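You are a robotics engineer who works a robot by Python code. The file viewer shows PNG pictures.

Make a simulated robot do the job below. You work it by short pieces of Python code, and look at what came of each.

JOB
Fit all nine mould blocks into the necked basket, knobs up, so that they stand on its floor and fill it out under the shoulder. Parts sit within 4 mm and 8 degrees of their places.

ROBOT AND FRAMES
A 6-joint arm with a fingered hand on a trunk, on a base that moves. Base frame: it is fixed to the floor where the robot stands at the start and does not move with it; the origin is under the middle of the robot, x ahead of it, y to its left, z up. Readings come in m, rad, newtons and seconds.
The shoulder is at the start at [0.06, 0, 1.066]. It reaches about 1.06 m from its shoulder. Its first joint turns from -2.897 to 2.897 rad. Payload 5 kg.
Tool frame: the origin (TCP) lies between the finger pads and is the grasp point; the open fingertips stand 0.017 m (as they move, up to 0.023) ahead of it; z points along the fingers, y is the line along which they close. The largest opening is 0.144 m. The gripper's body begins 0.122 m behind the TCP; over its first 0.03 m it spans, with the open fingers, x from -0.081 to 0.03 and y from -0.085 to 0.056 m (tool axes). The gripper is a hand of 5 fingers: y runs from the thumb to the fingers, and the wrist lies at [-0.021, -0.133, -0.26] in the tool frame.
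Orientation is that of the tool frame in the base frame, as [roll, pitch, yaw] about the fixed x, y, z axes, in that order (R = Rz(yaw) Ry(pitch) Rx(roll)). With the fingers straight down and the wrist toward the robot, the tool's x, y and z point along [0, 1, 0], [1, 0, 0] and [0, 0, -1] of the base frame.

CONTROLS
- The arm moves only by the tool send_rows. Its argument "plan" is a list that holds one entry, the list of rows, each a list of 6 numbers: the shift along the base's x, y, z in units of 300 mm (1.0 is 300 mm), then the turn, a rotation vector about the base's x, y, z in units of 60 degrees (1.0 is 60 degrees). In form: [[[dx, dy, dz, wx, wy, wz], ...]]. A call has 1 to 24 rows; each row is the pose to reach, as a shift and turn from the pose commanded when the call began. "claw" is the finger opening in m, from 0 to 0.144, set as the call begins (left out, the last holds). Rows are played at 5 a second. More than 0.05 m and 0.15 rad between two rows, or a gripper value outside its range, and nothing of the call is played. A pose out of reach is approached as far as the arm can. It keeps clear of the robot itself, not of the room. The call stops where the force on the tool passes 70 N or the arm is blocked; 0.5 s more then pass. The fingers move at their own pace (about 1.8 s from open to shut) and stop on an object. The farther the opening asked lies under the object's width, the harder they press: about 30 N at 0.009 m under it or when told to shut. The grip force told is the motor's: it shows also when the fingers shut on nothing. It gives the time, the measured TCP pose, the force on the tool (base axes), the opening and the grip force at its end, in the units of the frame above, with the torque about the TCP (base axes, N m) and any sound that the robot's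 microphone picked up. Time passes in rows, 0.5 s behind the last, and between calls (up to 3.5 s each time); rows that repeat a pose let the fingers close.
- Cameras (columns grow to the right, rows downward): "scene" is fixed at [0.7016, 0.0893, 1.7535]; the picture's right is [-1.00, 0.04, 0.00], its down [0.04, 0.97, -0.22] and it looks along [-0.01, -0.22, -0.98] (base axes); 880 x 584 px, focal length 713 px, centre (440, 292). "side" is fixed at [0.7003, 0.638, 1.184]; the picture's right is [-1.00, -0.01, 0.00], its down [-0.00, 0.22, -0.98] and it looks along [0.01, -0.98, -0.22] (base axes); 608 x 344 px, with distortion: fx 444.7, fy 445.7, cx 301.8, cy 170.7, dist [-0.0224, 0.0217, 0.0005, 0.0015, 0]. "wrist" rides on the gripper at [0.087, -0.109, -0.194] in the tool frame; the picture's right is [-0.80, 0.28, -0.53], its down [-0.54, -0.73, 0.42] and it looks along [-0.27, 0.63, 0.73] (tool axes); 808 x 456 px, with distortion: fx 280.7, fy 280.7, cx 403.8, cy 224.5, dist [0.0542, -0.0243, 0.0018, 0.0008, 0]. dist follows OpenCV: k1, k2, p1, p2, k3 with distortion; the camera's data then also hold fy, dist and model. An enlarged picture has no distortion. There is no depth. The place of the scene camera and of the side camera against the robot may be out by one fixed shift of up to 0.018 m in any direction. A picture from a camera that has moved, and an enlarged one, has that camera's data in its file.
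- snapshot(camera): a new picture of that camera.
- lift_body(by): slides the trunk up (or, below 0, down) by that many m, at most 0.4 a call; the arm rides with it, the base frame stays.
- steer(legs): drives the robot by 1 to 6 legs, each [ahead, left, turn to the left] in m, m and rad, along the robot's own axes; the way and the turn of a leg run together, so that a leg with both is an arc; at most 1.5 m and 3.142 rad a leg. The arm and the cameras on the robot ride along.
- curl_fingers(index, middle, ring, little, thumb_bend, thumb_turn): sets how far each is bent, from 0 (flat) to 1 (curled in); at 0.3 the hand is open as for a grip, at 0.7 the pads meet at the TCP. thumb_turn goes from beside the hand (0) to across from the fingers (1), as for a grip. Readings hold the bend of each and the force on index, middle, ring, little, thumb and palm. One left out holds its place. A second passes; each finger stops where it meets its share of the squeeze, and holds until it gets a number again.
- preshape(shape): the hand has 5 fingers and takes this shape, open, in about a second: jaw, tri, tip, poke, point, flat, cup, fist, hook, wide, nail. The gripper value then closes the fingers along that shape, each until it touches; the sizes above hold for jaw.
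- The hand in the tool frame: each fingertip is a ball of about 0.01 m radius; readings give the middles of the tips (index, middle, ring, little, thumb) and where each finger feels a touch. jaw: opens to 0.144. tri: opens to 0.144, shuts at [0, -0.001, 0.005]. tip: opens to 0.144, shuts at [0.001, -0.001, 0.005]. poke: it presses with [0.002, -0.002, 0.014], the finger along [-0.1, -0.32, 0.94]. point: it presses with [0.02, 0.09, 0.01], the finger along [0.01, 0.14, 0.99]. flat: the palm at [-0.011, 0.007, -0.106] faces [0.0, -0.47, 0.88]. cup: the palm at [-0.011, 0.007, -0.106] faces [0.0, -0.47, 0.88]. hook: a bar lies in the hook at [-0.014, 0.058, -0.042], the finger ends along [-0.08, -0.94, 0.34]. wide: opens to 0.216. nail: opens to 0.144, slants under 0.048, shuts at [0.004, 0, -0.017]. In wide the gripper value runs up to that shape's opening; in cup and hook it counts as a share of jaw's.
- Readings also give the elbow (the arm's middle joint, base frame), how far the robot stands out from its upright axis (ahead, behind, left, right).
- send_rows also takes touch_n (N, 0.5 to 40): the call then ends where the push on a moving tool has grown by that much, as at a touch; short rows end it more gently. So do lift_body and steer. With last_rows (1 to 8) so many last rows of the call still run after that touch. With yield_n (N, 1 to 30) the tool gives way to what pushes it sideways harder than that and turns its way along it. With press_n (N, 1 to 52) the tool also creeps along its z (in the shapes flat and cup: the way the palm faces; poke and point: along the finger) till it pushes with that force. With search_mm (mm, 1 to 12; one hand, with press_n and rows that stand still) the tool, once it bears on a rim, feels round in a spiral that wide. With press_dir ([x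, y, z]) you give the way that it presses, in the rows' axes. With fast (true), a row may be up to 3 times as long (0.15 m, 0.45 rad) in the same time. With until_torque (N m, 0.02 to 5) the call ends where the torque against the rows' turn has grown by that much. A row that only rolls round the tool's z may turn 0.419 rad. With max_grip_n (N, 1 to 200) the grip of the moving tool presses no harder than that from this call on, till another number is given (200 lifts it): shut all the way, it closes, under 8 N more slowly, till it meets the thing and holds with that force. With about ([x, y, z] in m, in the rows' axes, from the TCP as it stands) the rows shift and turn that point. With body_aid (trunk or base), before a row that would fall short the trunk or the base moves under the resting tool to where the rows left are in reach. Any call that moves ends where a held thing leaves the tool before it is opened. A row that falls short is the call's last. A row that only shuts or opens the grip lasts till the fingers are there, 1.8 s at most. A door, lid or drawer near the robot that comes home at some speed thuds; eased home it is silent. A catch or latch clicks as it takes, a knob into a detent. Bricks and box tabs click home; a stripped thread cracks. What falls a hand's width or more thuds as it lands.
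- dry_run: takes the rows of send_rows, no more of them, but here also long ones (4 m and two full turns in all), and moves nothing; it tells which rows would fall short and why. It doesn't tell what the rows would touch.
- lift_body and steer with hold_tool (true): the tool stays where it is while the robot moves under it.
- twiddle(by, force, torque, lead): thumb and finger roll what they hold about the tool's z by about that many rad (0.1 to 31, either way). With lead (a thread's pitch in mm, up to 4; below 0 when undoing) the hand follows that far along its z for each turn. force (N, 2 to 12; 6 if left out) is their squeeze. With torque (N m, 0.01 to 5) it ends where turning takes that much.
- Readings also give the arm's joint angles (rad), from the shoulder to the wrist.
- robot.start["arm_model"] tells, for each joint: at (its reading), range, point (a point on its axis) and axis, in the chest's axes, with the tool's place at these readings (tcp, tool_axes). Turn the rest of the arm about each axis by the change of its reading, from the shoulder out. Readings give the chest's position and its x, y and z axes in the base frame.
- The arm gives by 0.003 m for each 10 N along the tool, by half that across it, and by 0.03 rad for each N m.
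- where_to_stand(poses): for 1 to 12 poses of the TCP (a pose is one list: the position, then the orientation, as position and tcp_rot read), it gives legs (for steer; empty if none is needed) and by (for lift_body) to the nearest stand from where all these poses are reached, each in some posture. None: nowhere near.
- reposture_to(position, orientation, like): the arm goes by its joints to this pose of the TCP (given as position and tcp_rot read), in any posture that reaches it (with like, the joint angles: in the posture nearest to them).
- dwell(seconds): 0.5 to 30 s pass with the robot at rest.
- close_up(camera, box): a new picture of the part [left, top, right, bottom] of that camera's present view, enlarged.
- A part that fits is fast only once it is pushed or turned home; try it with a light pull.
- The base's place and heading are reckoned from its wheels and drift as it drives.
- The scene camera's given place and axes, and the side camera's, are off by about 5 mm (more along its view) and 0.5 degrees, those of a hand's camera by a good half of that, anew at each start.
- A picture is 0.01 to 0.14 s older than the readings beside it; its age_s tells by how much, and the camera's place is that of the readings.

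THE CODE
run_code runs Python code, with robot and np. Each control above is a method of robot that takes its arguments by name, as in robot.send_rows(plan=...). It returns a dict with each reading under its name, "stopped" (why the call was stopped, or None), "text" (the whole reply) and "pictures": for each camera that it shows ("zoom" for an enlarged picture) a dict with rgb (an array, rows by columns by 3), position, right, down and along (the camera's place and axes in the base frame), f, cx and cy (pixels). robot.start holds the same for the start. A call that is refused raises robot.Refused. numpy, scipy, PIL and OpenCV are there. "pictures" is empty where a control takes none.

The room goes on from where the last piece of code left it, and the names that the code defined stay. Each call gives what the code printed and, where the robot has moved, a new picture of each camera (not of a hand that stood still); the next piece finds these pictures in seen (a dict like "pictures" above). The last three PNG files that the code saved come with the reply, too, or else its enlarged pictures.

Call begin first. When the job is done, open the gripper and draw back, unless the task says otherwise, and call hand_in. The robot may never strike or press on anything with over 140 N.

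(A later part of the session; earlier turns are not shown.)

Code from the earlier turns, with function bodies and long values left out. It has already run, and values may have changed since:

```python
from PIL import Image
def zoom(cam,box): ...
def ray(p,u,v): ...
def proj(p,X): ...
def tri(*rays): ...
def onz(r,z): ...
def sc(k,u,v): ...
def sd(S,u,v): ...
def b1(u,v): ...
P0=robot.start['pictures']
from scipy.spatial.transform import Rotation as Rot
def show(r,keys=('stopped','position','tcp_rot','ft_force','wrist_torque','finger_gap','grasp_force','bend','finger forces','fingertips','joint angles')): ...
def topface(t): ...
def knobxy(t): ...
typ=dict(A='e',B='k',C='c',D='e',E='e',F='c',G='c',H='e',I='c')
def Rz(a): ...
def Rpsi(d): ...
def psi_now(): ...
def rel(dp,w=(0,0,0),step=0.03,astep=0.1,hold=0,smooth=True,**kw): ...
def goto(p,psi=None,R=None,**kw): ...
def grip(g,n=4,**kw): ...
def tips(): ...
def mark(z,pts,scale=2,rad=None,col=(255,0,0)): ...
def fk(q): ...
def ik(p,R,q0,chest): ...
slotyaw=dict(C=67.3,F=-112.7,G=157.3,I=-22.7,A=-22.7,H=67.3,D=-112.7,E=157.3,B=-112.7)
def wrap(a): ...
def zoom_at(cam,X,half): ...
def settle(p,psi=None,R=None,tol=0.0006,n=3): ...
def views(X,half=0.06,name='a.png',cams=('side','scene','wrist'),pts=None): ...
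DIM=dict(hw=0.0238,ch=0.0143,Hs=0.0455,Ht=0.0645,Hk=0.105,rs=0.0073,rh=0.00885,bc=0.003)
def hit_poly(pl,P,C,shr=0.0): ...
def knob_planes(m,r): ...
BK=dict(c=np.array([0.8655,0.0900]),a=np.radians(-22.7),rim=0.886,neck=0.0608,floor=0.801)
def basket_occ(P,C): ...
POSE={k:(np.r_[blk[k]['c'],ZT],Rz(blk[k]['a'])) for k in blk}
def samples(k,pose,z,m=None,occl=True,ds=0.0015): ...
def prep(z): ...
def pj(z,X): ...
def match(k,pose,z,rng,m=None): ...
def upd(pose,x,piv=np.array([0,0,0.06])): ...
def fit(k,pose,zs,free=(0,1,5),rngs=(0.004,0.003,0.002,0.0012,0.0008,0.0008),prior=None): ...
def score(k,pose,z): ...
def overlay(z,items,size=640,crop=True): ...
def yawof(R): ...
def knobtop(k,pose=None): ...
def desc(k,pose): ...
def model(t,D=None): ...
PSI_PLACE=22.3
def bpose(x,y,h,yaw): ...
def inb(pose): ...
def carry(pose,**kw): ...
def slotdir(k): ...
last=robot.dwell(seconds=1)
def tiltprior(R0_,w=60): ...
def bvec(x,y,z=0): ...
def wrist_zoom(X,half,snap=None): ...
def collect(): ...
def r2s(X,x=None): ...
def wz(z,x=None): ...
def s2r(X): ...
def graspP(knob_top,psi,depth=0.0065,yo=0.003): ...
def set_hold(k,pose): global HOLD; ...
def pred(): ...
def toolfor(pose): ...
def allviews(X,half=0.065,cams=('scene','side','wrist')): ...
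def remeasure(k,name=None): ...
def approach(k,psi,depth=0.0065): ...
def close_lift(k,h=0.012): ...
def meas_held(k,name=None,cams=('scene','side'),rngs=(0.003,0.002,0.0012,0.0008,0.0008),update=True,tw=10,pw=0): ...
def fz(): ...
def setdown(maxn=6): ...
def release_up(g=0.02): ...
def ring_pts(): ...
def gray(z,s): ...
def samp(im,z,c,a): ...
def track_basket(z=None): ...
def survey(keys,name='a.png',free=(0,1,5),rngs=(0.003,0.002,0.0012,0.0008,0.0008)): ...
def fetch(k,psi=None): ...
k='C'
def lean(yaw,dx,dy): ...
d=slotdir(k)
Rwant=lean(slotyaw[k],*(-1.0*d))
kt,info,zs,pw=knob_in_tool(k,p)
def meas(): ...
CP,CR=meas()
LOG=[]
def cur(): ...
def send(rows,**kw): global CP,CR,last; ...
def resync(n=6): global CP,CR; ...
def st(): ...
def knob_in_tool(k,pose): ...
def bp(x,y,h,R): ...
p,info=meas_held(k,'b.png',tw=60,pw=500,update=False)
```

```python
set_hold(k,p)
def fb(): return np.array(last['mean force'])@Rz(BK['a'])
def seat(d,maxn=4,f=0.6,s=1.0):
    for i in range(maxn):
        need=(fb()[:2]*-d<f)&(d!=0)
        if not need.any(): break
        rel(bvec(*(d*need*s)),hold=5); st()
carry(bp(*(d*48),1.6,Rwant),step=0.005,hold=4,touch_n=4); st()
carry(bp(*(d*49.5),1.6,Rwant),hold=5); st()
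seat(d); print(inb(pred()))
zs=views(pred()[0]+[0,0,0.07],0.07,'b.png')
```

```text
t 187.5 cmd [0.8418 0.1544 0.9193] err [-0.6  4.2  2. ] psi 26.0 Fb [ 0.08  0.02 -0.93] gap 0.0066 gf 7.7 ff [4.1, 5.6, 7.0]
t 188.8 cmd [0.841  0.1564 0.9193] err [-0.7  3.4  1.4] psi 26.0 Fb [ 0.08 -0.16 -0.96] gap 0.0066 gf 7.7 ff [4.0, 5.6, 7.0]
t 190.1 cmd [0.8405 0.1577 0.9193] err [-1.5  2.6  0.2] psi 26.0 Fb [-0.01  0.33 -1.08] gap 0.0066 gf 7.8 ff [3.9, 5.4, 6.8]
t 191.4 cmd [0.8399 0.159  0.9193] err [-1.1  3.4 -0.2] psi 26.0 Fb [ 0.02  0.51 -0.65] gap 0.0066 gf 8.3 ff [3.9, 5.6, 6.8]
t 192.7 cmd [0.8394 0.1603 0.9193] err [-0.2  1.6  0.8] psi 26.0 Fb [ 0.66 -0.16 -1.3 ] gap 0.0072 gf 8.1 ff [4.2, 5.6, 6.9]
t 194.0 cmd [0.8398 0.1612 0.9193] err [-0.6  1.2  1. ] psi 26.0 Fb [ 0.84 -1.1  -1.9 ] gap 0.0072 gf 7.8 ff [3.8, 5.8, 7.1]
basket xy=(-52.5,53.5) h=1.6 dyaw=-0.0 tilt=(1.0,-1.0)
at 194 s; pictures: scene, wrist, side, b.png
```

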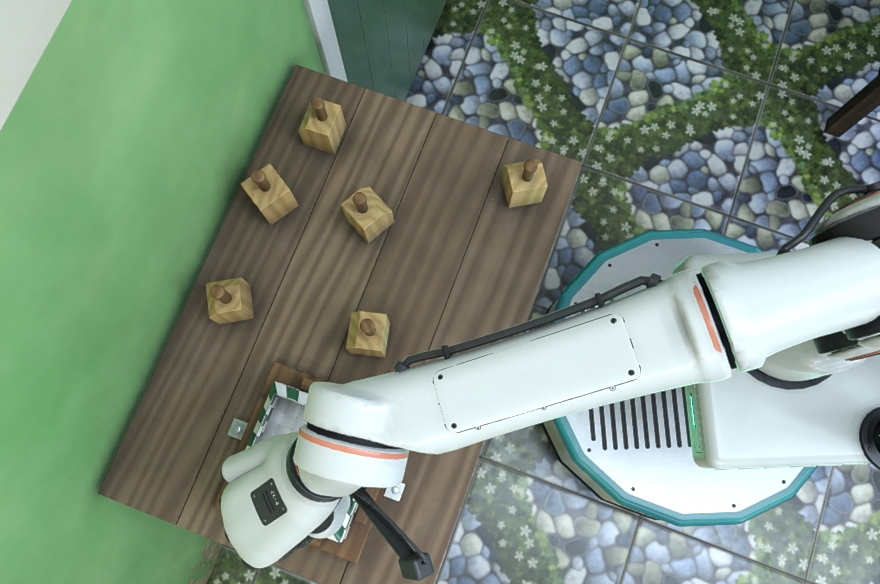

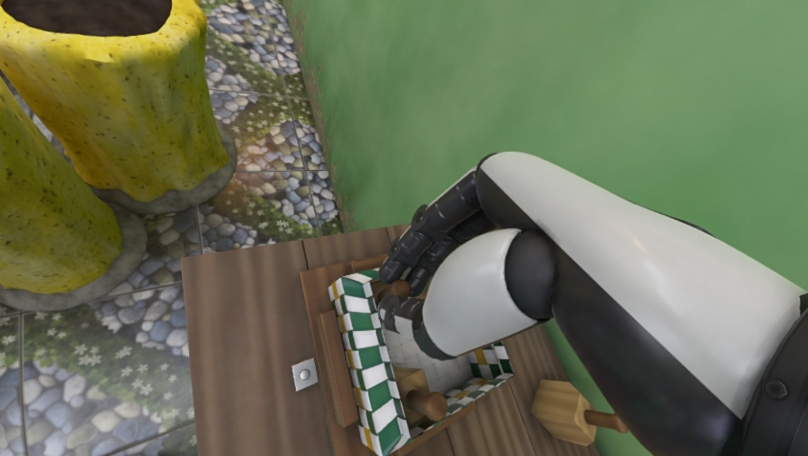

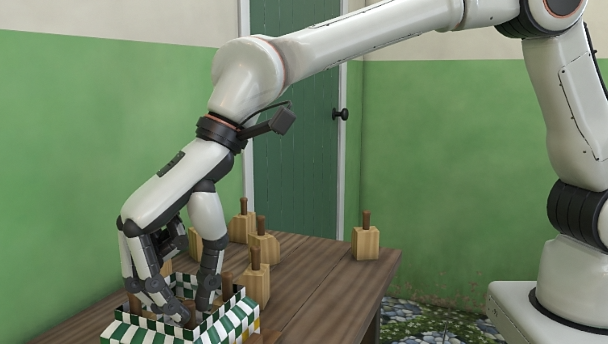

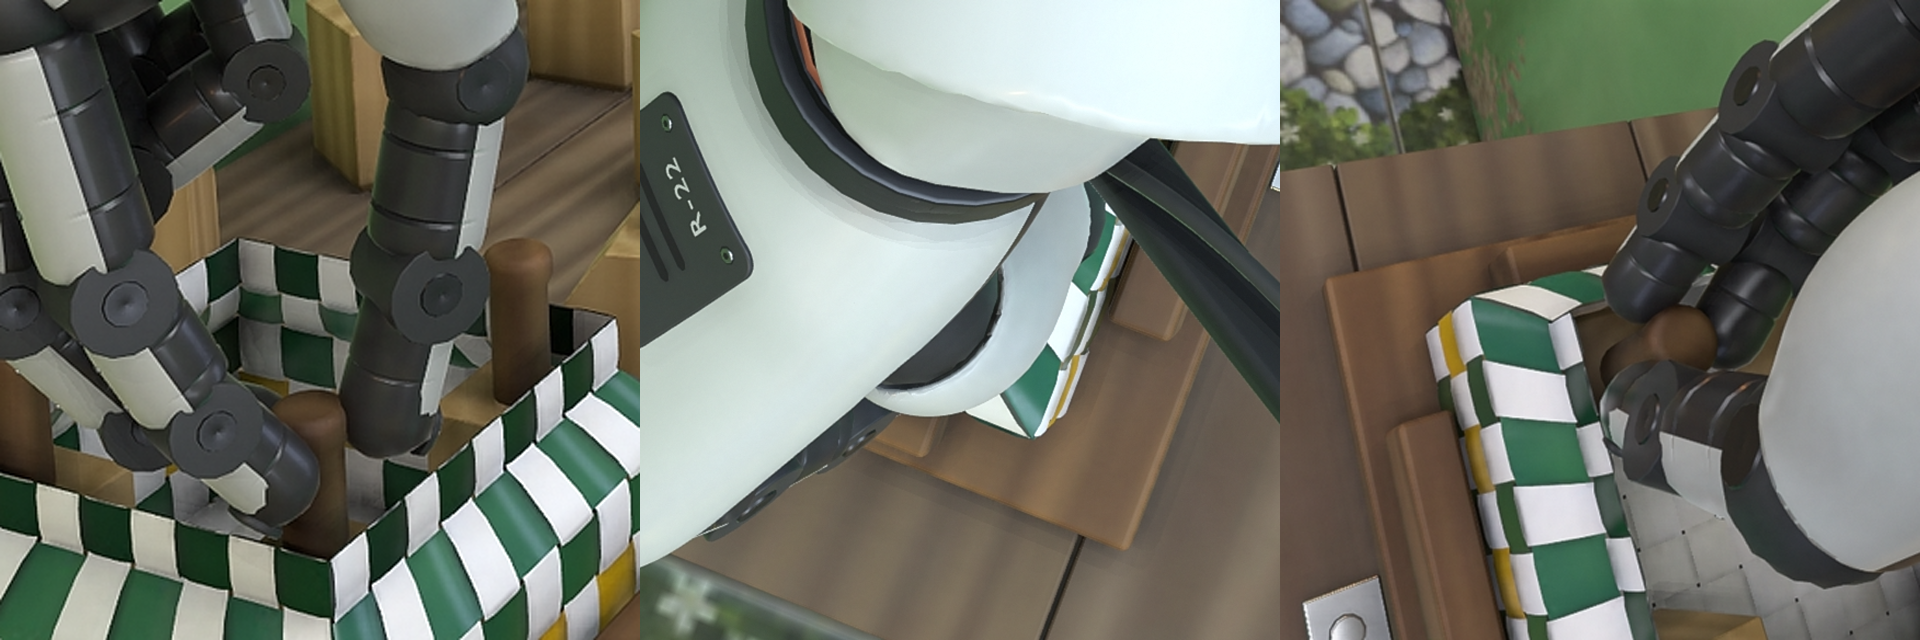

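```python
def setdown(maxn=5):
    for i in range(maxn):
        if fz()>-0.2: break
        rel([0,0,-0.0007],hold=5); st()
setdown()
release_up()
goto([0.82,-0.12,1.0],30,hold=2); st(); rel([0,0,0.002],hold=2); rel([0,0,-0.002],hold=2)
POSE[k]=bpose(*(d*50),0,slotyaw[k])
zs=survey('GIC')
print((np.array(LOG)*1e3).round(1))
```

```text
t 195.3 cmd [0.8398 0.1612 0.9186] err [-0.1  2.9  0.4] psi 26.0 Fb [ 0.99 -0.73  0.06] gap 0.0073 gf 7.9 ff [4.1, 5.4, 7.7]
t 197.5 cmd [0.8398 0.1612 0.9186] err [-0.1  3.   0.3] psi 26.0 Fb [ 0.19  0.06 -0.1 ] gap 0.0199 gf 0.3 ff [0.0, 0.0, 0.1]
t 203.9 cmd [ 0.82 -0.12  1.  ] err [-0.3  2.3  1.1] psi 30.0 Fb [-0.14 -0.48  0.53] gap 0.0199 gf 0.0 ff [0.1, 0.0, 0.1]
basket shift mm [0.4 0.8] yaw -22.70 res 0.17
G basket xy=(-49.0,-49.4) h=0.0 dyaw=-0.5 tilt=(0.0,0.0) [(52, 56, 0.08), (46, 69, 0.21)]
I basket xy=(50.1,48.4) h=0.0 dyaw=0.9 tilt=(0.0,0.0) [(125, 190, 0.32), (30, 56, 0.39)]
C basket xy=(-49.3,49.4) h=0.0 dyaw=-0.9 tilt=(0.0,0.0) [(131, 134, 0.09), (24, 24, 0.12)]
[[-0.7  2.9  1.6  2.6 -3.4 -4.3]
 [-0.   2.8  1.2  2.4 -6.7 -0.1]
 [-1.   1.8  1.   1.5 -4.9 -1. ]
 [-0.6  4.2  2.   1.5 -1.7  0.8]
 [-0.7  3.4  1.4  1.5 -1.7  0.8]
 [-1.5  2.6  0.2  1.5 -1.7  0.8]
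 [-1.1  3.4 -0.2  1.5 -1.7  0.8]
 [-0.2  1.6  0.8 -0.7 -1.7 -0.2]
 [-0.6  1.2  1.  -0.7 -1.7 -0.2]
 [-0.1  2.9  0.4  2.5  1.  -0.1]
 [-0.1  3.   0.3  1.6  0.5  0.9]
 [ 0.5  2.8  2.   1.6  0.5  0.9]
 [ 1.4  2.7  1.   1.1 -0.8 -0.2]
 [-0.3  2.3  1.1  2.5 -0.4 -2.4]
 [ 0.1  2.2  2.  -0.3  0.5 -5.4]
 [-0.7  2.5 -0.3  1.4  1.5 -5.4]]
at 205 s; pictures: scene, wrist, side, a.png
```

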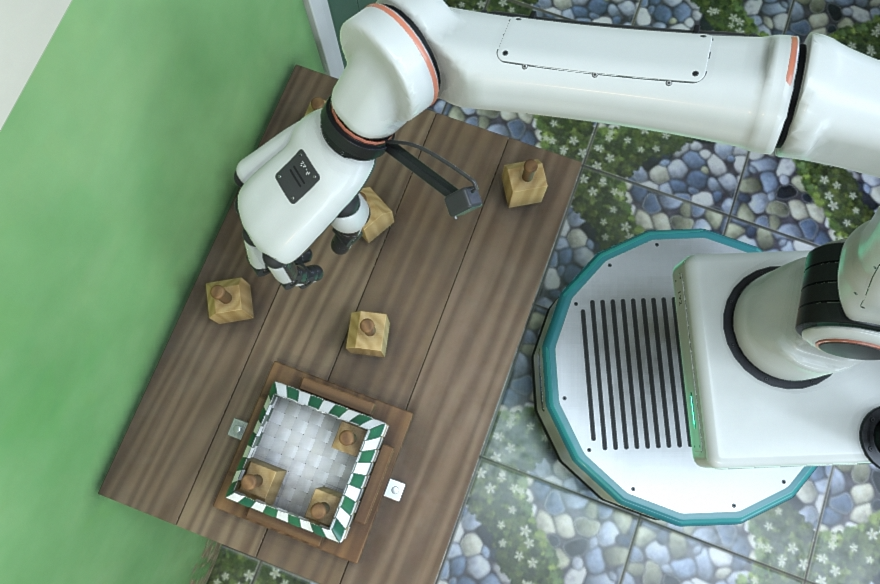

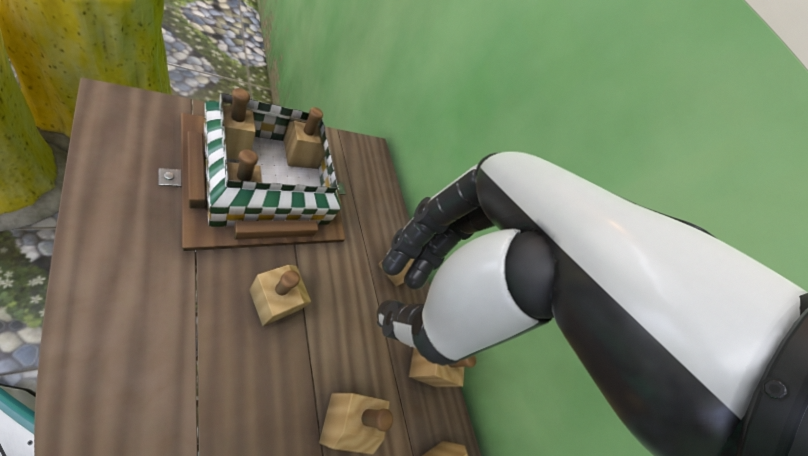

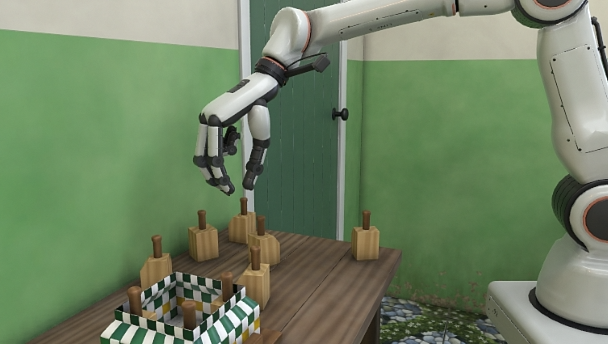

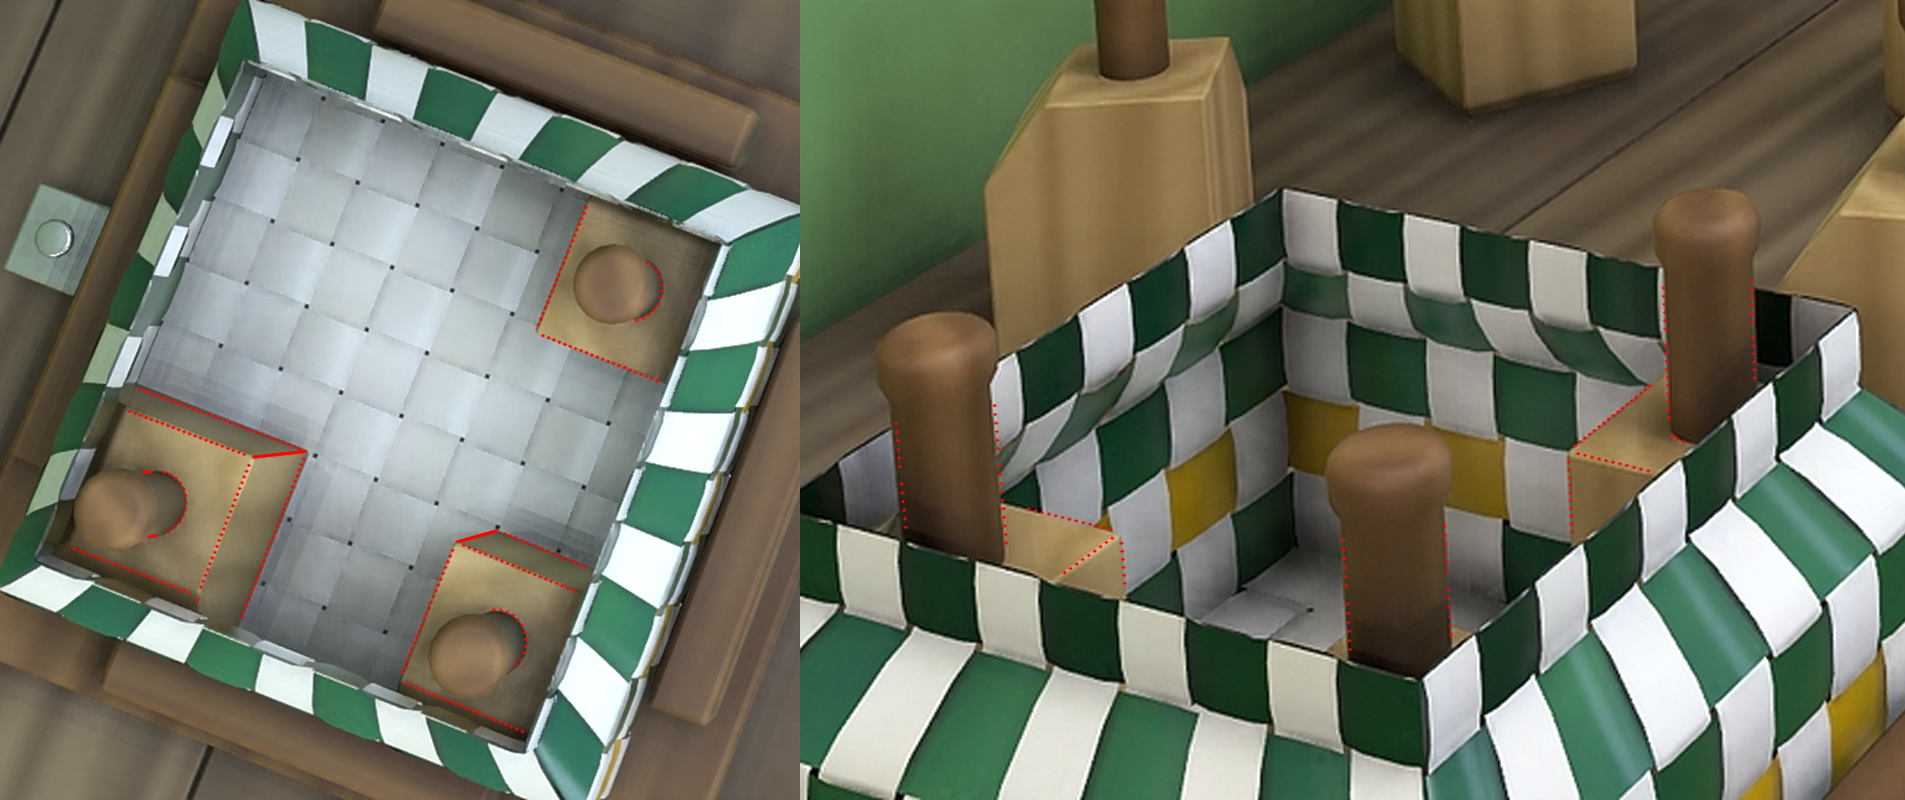

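```python
resync(16)
_wz0=wrist_zoom
def wrist_zoom(X,half,snap=None):
    z=_wz0(X,half,snap)
    if z is None: return None
    mp,mR=meas(); dR=CR@mR.T
    z=dict(z); z['position']=CP+dR@(z['position']-mp)
    for a in('right','down','along'): z[a]=dR@z[a]
    return z
def knob_in_tool(k,pose,name=None):
    zs=allviews(pose[0]+[0,0,0.05],0.065,('wrist',))
    p,info=fit(k,pose,zs,free=(0,1),rngs=(0.004,0.003,0.002,0.0012,0.0008))
    P,R=cur(); X=p[0]+p[1]@np.r_[model(typ[k])['kn'],DIM['Hk']-0.0065]
    if name: Image.fromarray(overlay(zs[0],[(k,p)])).save(name)
    return R.T@(s2r(X)-P),info
KT=np.array([-0.0003,0.0016])
def approach(k,psi,depth=0.006,R=None,g=0.032):
    R=Rpsi(psi) if R is None else R
    tg=s2r(knobtop(k))-R@np.array([0,0.0015,0.005])-[0,0,depth]
    if CP[2]<0.96: goto([CP[0],CP[1],0.975])
    goto(tg+[0,0,0.065],R=R,hold=1,claw=g)
    goto(tg+[0,0,0.025],R=R,hold=2)
    p,info=remeasure(k)
    if np.linalg.norm(p[0]-POSE[k][0])>0.0015 or sum(i[0] for i in info)<200: print('CHECK: block not where expected'); return None
    goto(tg,R=R,step=0.01,hold=3); st()
    kt,info=knob_in_tool(k,POSE[k]); print('knob in tool',kt*1e3,info)
    if info[0][0]<80: print('CHECK: poor wrist fit'); return None
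    e=np.r_[kt[:2]-KT,0]
    if np.linalg.norm(e)>0.0005:
        rel(R@e*[1,1,0],hold=3); kt,info=knob_in_tool(k,POSE[k]); print('knob in tool',kt*1e3,info)
    return tg
k='F'; tg=approach(k,-30,g=0.028)
zs=views(knobtop(k)-[0,0,0.0],0.09)
```

```text
F t=[ 0.9765 -0.1216  0.7888] yaw=-82.5 tilt=(0.0,0.0) knob=[ 0.9693 -0.1161  0.8938] [(29, 361, 0.34), (145, 250, 0.36), (164, 361, 0.37)] moved mm 1.1
t 211.9 cmd [ 0.9661 -0.1013  0.905 ] err [ 0.  -0.3  0.6] psi -30.0 Fb [-0.22  0.1  -0.2 ] gap 0.0267 gf 0.0 ff [0.0, 0.0, 0.1]
knob in tool [-2.0373  2.1151  5.4928] [(177, 361, 0.3)]
knob in tool [ 1.6743 -2.0978  5.5048] [(197, 361, 0.29)]
at 213 s; pictures: scene, wrist, side, a.png
```

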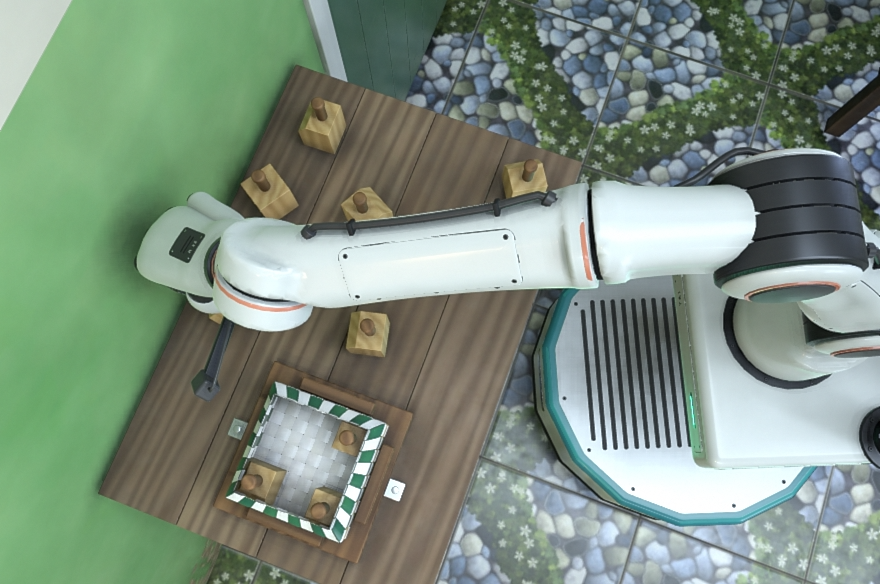

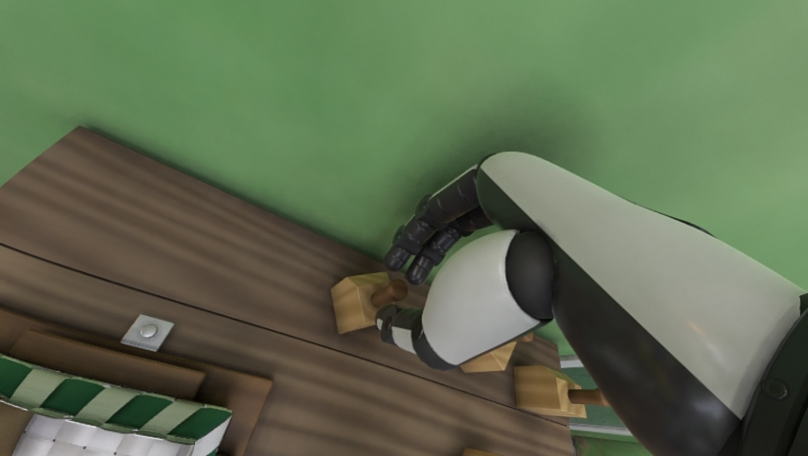

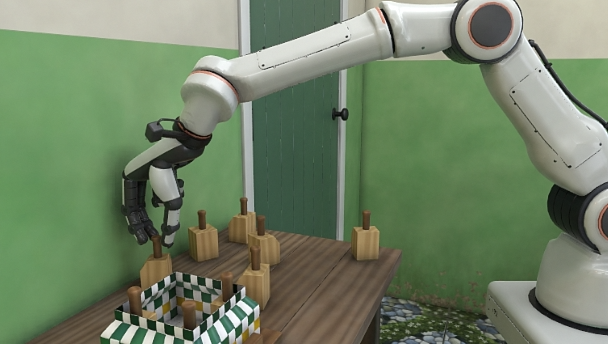

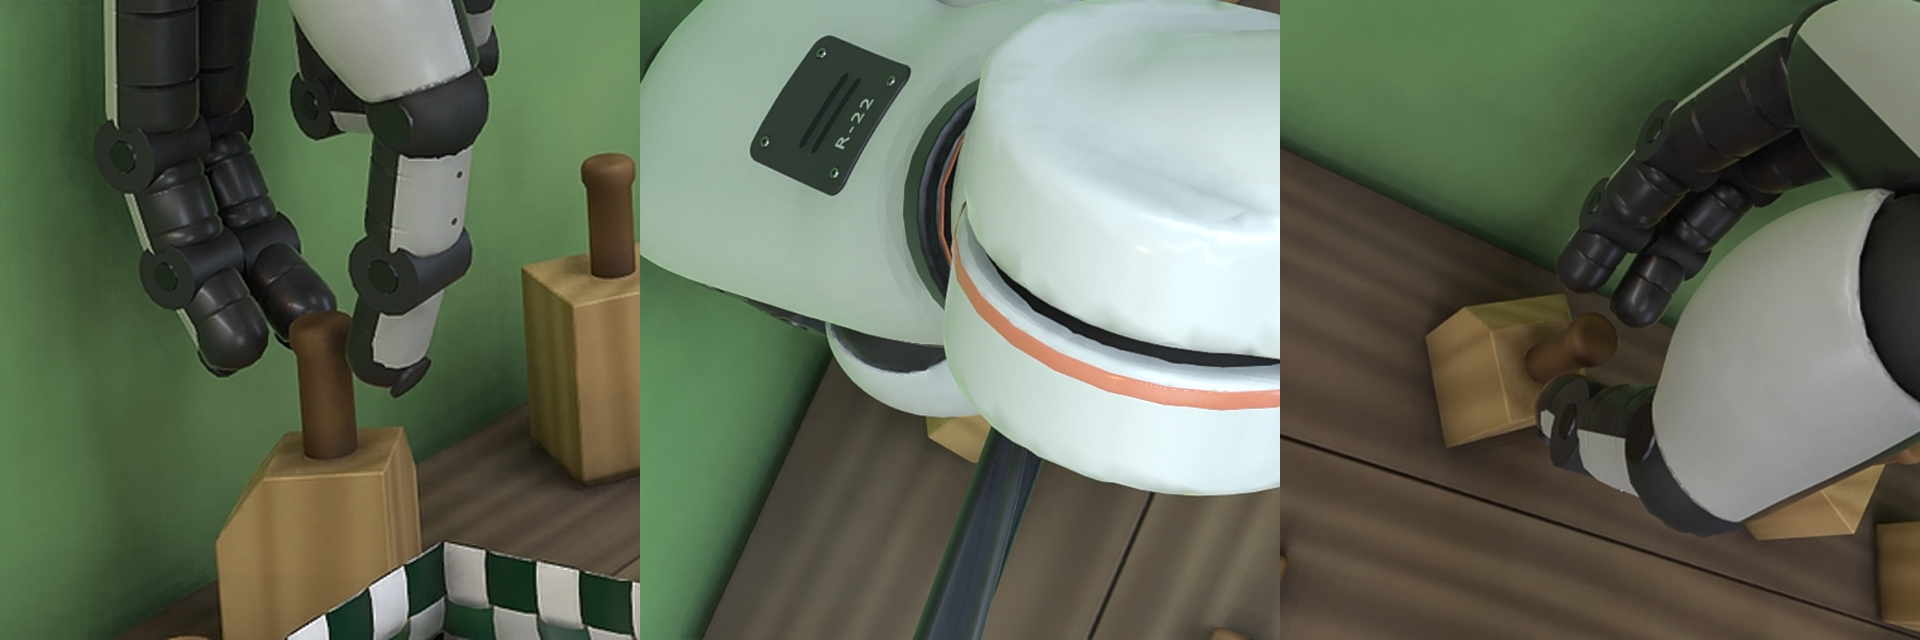

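```python
s=robot.start; Rt=Rot.from_euler('xyz',s['tcp_rot']).as_matrix(); w0=P0['wrist']
MP=Rt.T@(w0['position']-s['position']); MR=Rt.T@np.array([w0['right'],w0['down'],w0['along']]).T; print(MP)
sn=robot.snapshot(camera='wrist'); w1=sn['pictures']['wrist']; mp,mR=meas(); print(mR.T@(w1['position']-mp), sn.get('position'), last['position'],CP, Rot.from_matrix((mR.T@np.array([w1['right'],w1['down'],w1['along']]).T)@MR.T).as_rotvec())
def wrist_zoom(X,half,snap=None):
    z=_wz0(X,half,snap)
    if z is None: return None
    z=dict(z); z['position']=CP+CR@MP; R=CR@MR
    z['right'],z['down'],z['along']=R.T
    return z
print(knob_in_tool(k,POSE[k],'a.png'))
print(knob_in_tool(k,(POSE[k][0]+[0.002,0.002,0],POSE[k][1])))
print(knob_in_tool(k,(POSE[k][0]+[-0.002,0.002,0],POSE[k][1])))
print(knob_in_tool(k,(POSE[k][0]+[-0.002,-0.002,0],POSE[k][1])))
p,info=remeasure(k,'b.png')
```

```text
[ 0.0865 -0.1086 -0.1924]
[ 0.0883 -0.1106 -0.1928] None [0.9669, -0.1048, 0.9055] [ 0.9657 -0.1031  0.905 ] [ 0.002  -0.0016 -0.0005]
(array([0.0003, 0.0002, 0.0055]), [(211, 361, 0.28)])
(array([0.0003, 0.0002, 0.0055]), [(206, 361, 0.29)])
(array([0.0003, 0.0002, 0.0055]), [(203, 361, 0.29)])
(array([0.0003, 0.0002, 0.0055]), [(210, 361, 0.28)])
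F t=[ 0.9772 -0.1231  0.7888] yaw=-82.4 tilt=(0.0,0.0) knob=[ 0.9701 -0.1176  0.8938] [(47, 361, 0.22), (210, 252, 0.19), (103, 361, 0.37)] moved mm 0.6
at 213 s; pictures: a.png, b.png
```

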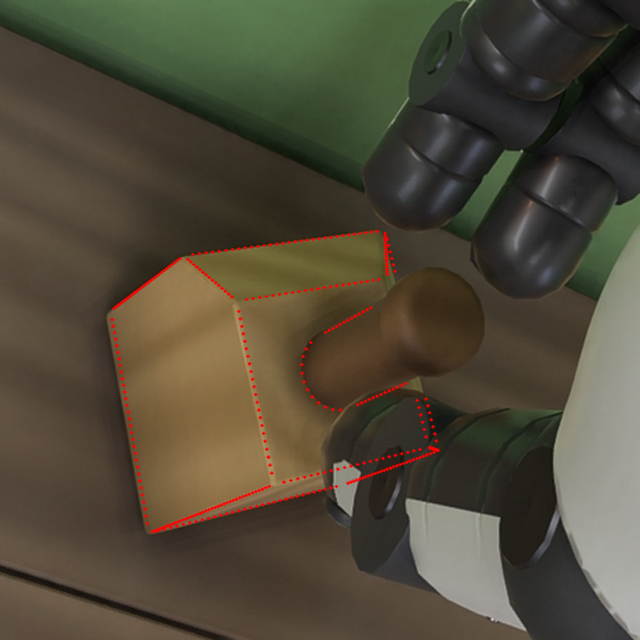

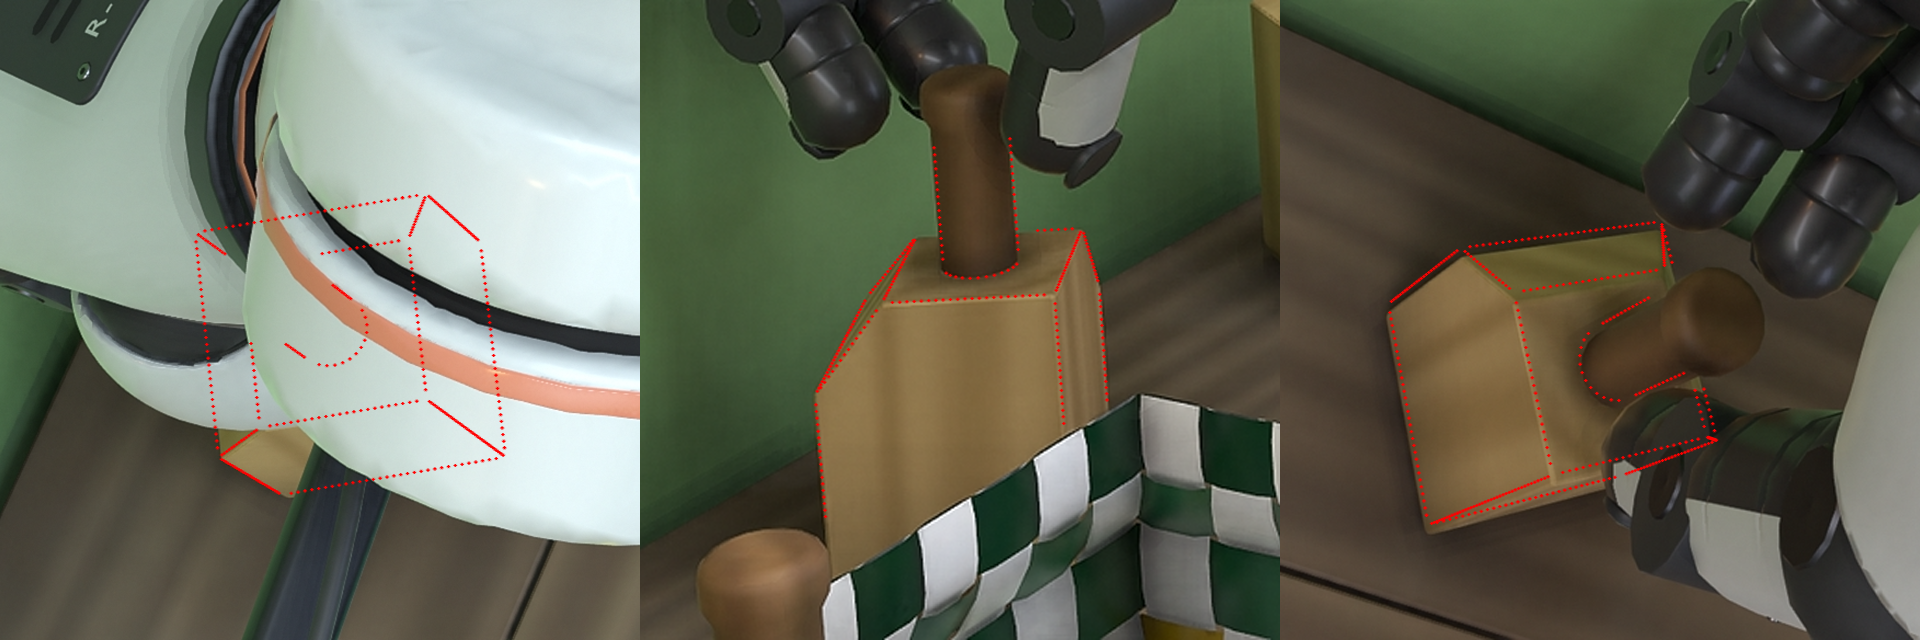

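```python
MP=np.array([0.087,-0.109,-0.194])
Rn=np.array([[-0.80,0.28,-0.53],[-0.54,-0.73,0.42],[-0.27,0.63,0.73]]).T
MR=Rot.from_matrix([MR,mR.T@np.array([w1['right'],w1['down'],w1['along']]).T]).mean().as_matrix()
print(knob_in_tool(k,POSE[k]))
rel(CR@np.array([0,-0.0006,0]),hold=2)
ok=close_lift(k)
if ok:
    rel([0,0,0.12],step=0.025)
    goto([0.86,-0.12,1.04],-30,step=0.025,hold=1)
    goto([0.80,-0.17,1.04],0,step=0.025,astep=0.08,hold=3); st()
    p,info=meas_held(k,'a.png',rngs=(0.005,0.004,0.003,0.002,0.0012,0.0008,0.0008))
    print(knob_in_tool(k,p),last['touch'])
```

```text
(array([0.0002, 0.0003, 0.0055]), [(180, 361, 0.3)])
t 216.4 cmd [ 0.9651 -0.1028  0.905 ] err [ 0.5 -1.1  0.1] psi -30.0 Fb [-0.04  0.03  0.01] gap 0.0076 gf 7.9 ff [4.0, 3.1, 6.4]
[[0.0073, 0.007, 0.0048], [-0.0055, 0.0053, 0.0053], None, None, [0.0011, -0.0083, 0.005]]
F basket xy=(183.9,-155.1) h=-15.7 dyaw=28.5 tilt=(0.6,0.5) [(55, 363, 0.13), (221, 253, 0.1)] knob vs pred mm [ 0.3 -0.4  0.4]
t 218.0 cmd [ 0.9651 -0.1028  0.917 ] err [-0.4 -1.   0. ] psi -30.0 Fb [ 0.27  0.47 -0.67] gap 0.0064 gf 7.7 ff [5.0, 3.1, 6.7]
t 225.4 cmd [ 0.8  -0.17  1.04] err [-0.4  0.5  0.1] psi -0.0 Fb [ 0.05  0.15 -0.95] gap 0.0069 gf 7.7 ff [6.3, 3.1, 7.2]
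F basket xy=(51.9,-275.2) h=119.7 dyaw=-32.8 tilt=(3.3,0.4) [(202, 299, 0.18), (243, 343, 0.11)] knob vs pred mm [ 0.5 -0.3  0.9]
(array([0.0008, 0.0008, 0.0042]), [(214, 361, 0.23)]) [[0.0088, 0.0065, 0.0055], [-0.0047, 0.0059, 0.0059], None, None, [0.0024, -0.008, 0.006]]
at 225 s; pictures: scene, wrist, side, a.png
```

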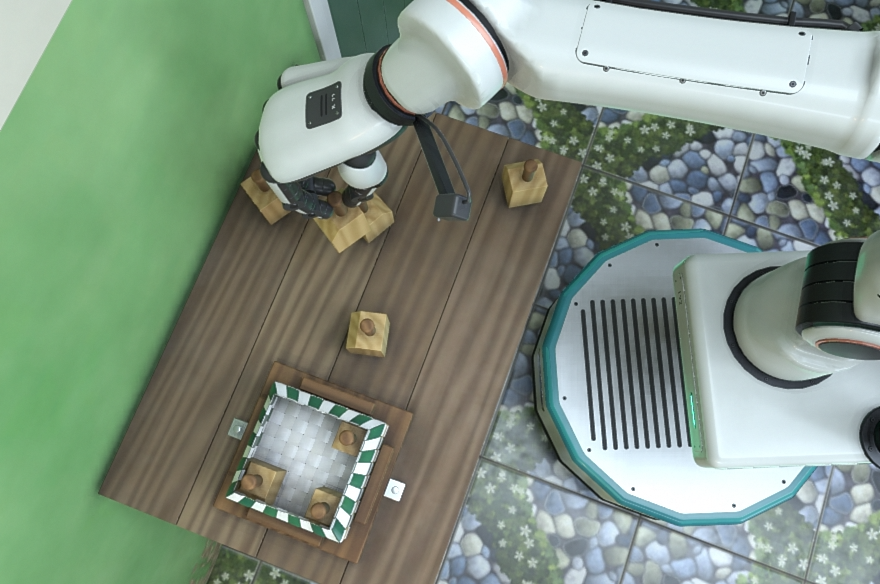

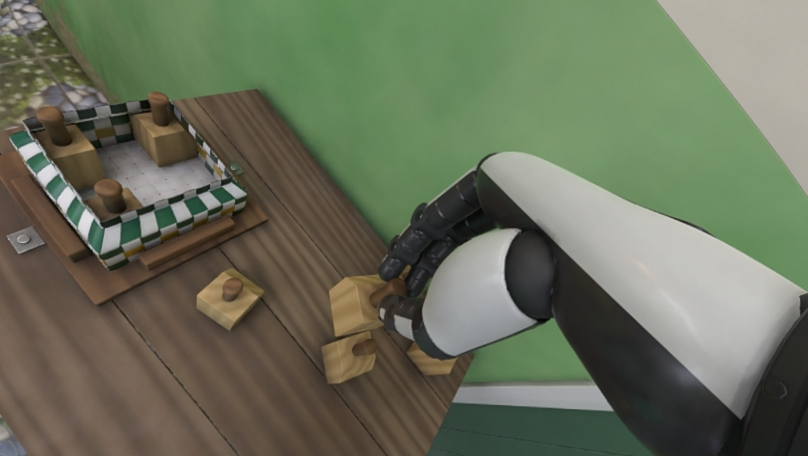

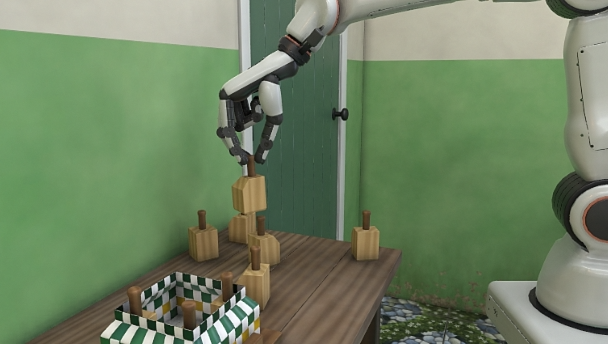

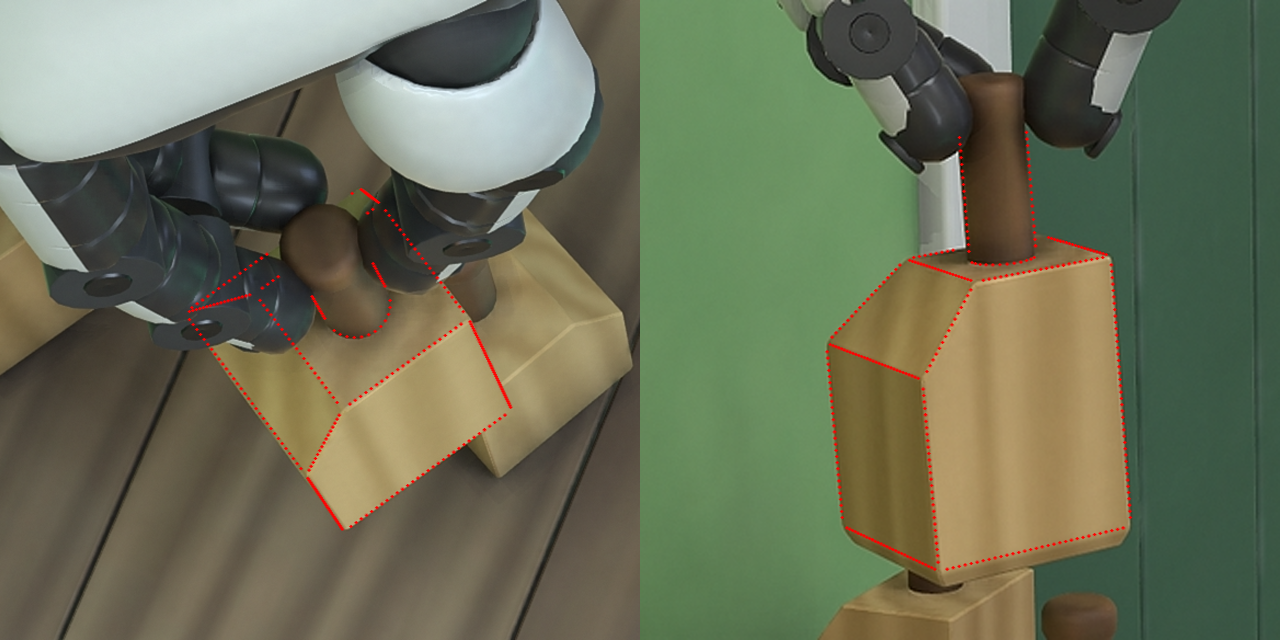

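```python
KT=np.array([0.0004,0.0008])
d=slotdir(k); Rwant=lean(slotyaw[k],*(-1.0*d)); print(d)
carry(bp(*(d*30),122,Rwant),step=0.025,astep=0.07,hold=3); st()
p,info=meas_held(k,'a.png',cams=('scene','side','wrist'),tw=30,pw=300)
```

```text
[ 1. -1.]
t 230.8 cmd [0.872  0.0783 1.0407] err [ 0.4 -0.5  2.2] psi -57.2 Fb [-0.33  0.14 -0.81] gap 0.0048 gf 8.2 ff [6.4, 3.1, 6.8]
F basket xy=(30.3,-24.6) h=122.0 dyaw=1.4 tilt=(-1.4,-0.3) [(246, 306, 0.15), (148, 350, 0.29)] knob vs pred mm [0.7 2.8 0.1]
at 231 s; pictures: scene, wrist, side, a.png
```

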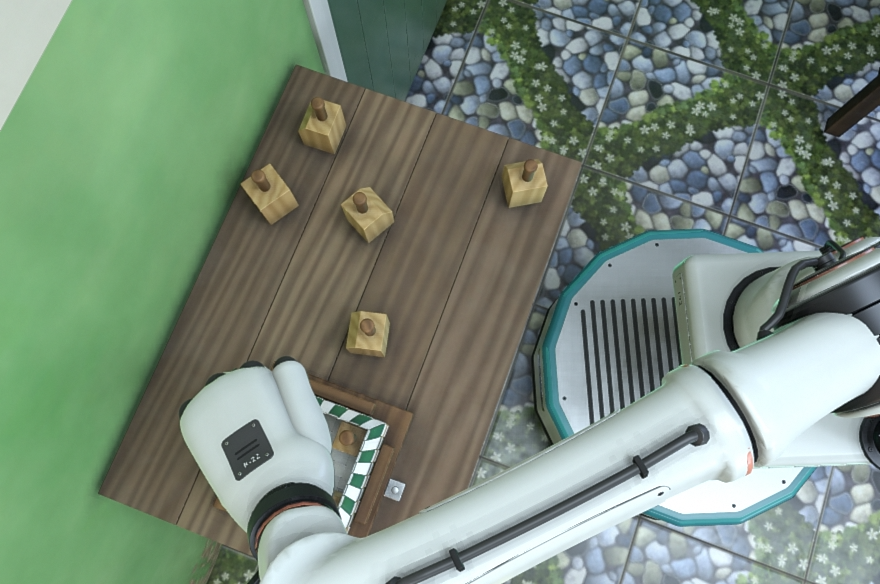

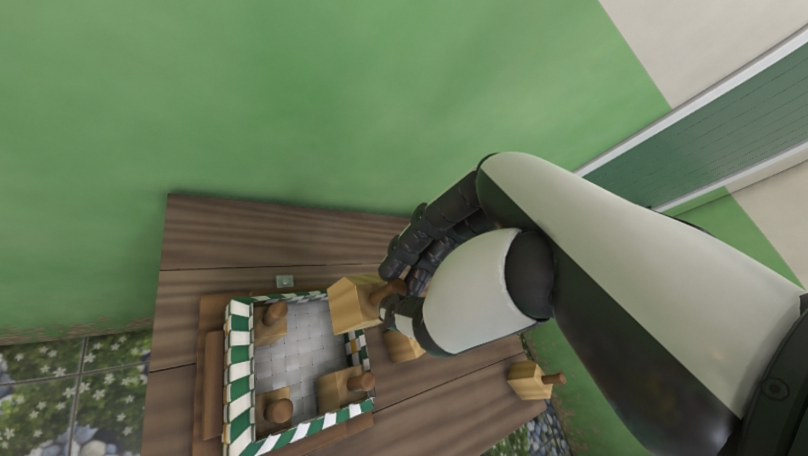

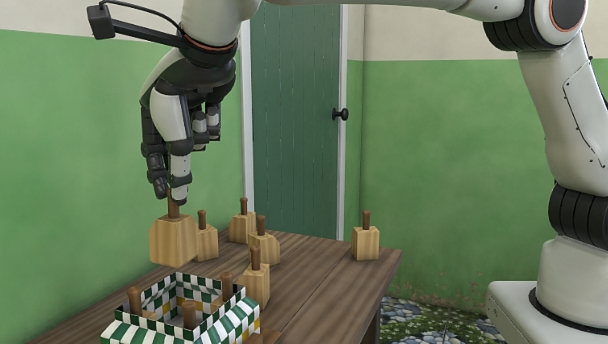

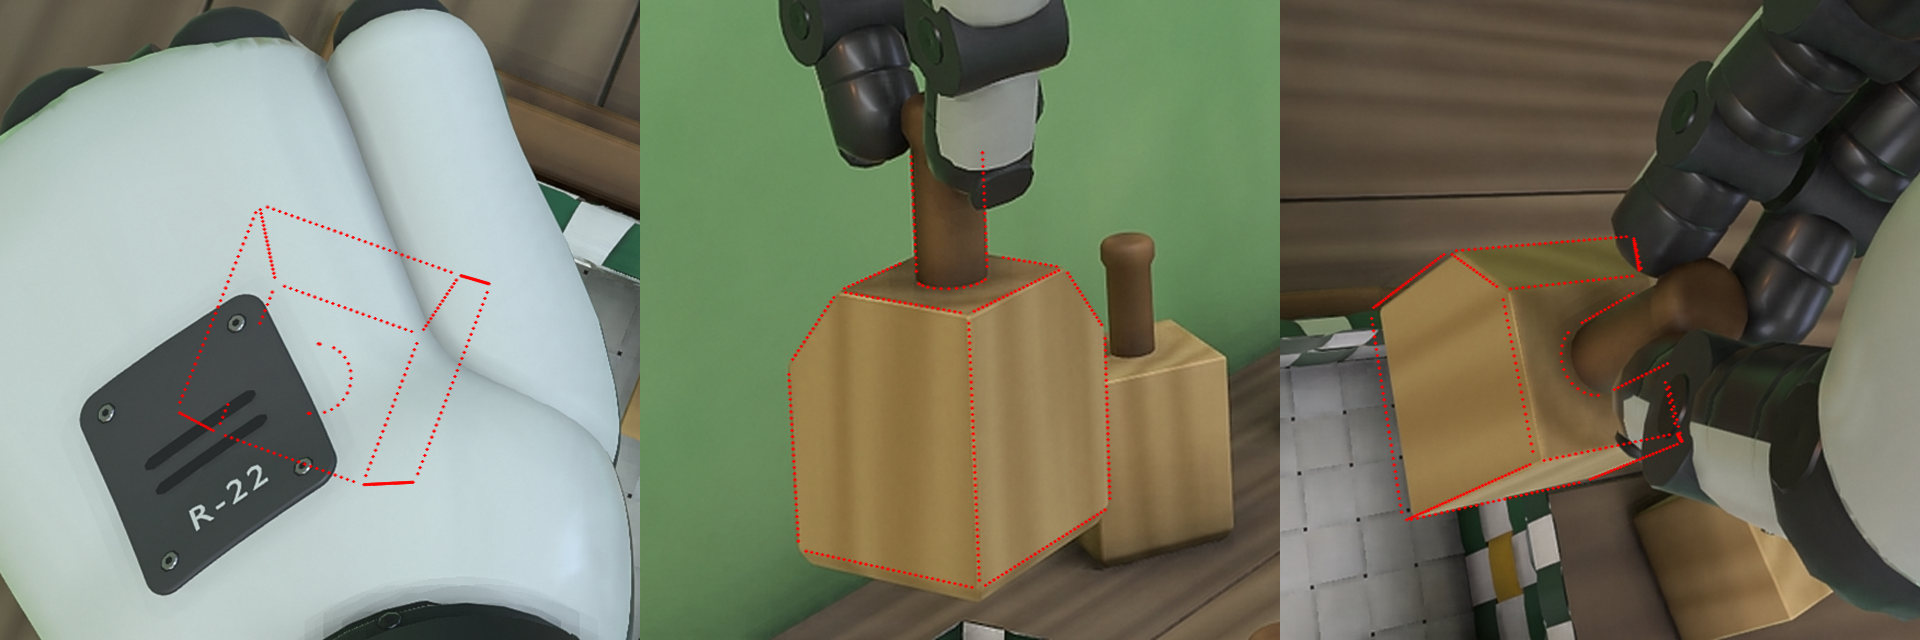

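```python
def meas_multi(k,name=None,cams=('scene','side','wrist'),tw=30,pw=150,update=True,p0=None):
    p0=p0 or pred(); zs=allviews(p0[0]+[0,0,0.05],0.07,cams); k0=knobtop(k,p0); kl=np.r_[model(typ[k])['kn'],DIM['Hk']]
    pri=lambda t,R: np.r_[(R[:2,2]-p0[1][:2,2])*tw,(t+R@kl-k0)*pw]
    v=k0-P0['side']['position']; v/=np.linalg.norm(v); best=None
    for s in(-0.004,-0.002,0,0.002,0.004):
        p,info=fit(k,(p0[0]+v*s,p0[1]),zs,free=range(6),rngs=(0.002,0.0015,0.001,0.0008),prior=pri); n=sum(i[0] for i in info)
        if best is None or n>best[0]: best=(n,p,info)
    n,p,info=best; print(k,inb(p),info,'knob vs pred mm',(1e3*(knobtop(k,p)-k0)).round(1))
    if name: Image.fromarray(np.hstack([overlay(z_,[(k,p)]) for z_ in zs])).save(name)
    if update: set_hold(k,p)
    return p,info
p,info=meas_multi(k,'a.png',cams=('side','wrist'))
carry(bp(*(d*29),90,Rwant),step=0.015); st()
carry(bp(*(d*29),4.5,Rwant),step=0.015,hold=4); st(); print(inb(pred()))
p,info=meas_multi(k,'b.png',cams=('side','wrist'),tw=60,pw=500,update=False)
```

```text
F basket xy=(30.3,-24.5) h=122.0 dyaw=1.3 tilt=(-1.4,-0.3) [(268, 306, 0.12), (157, 363, 0.29)] knob vs pred mm [-0.1  0.2  0. ]
t 232.3 cmd [0.8708 0.0765 1.0087] err [-0.1  0.8  0.7] psi -58.5 Fb [-0.39  0.92 -1.3 ] gap 0.0048 gf 7.9 ff [6.2, 3.2, 6.8]
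t 235.2 cmd [0.8708 0.0762 0.9232] err [ 0.5 -0.9 -0.1] psi -58.5 Fb [ 0.18  0.14 -1.25] gap 0.0059 gf 7.9 ff [5.6, 2.1, 6.9]
basket xy=(29.0,-29.0) h=4.5 dyaw=-0.0 tilt=(-1.0,1.0)
F basket xy=(27.1,-28.9) h=3.5 dyaw=-0.6 tilt=(-0.0,0.3) [(130, 156, 0.2), (151, 346, 0.38)] knob vs pred mm [-0.5 -1.  -0.8]
at 235 s; pictures: scene, wrist, side, a.png, b.png
```

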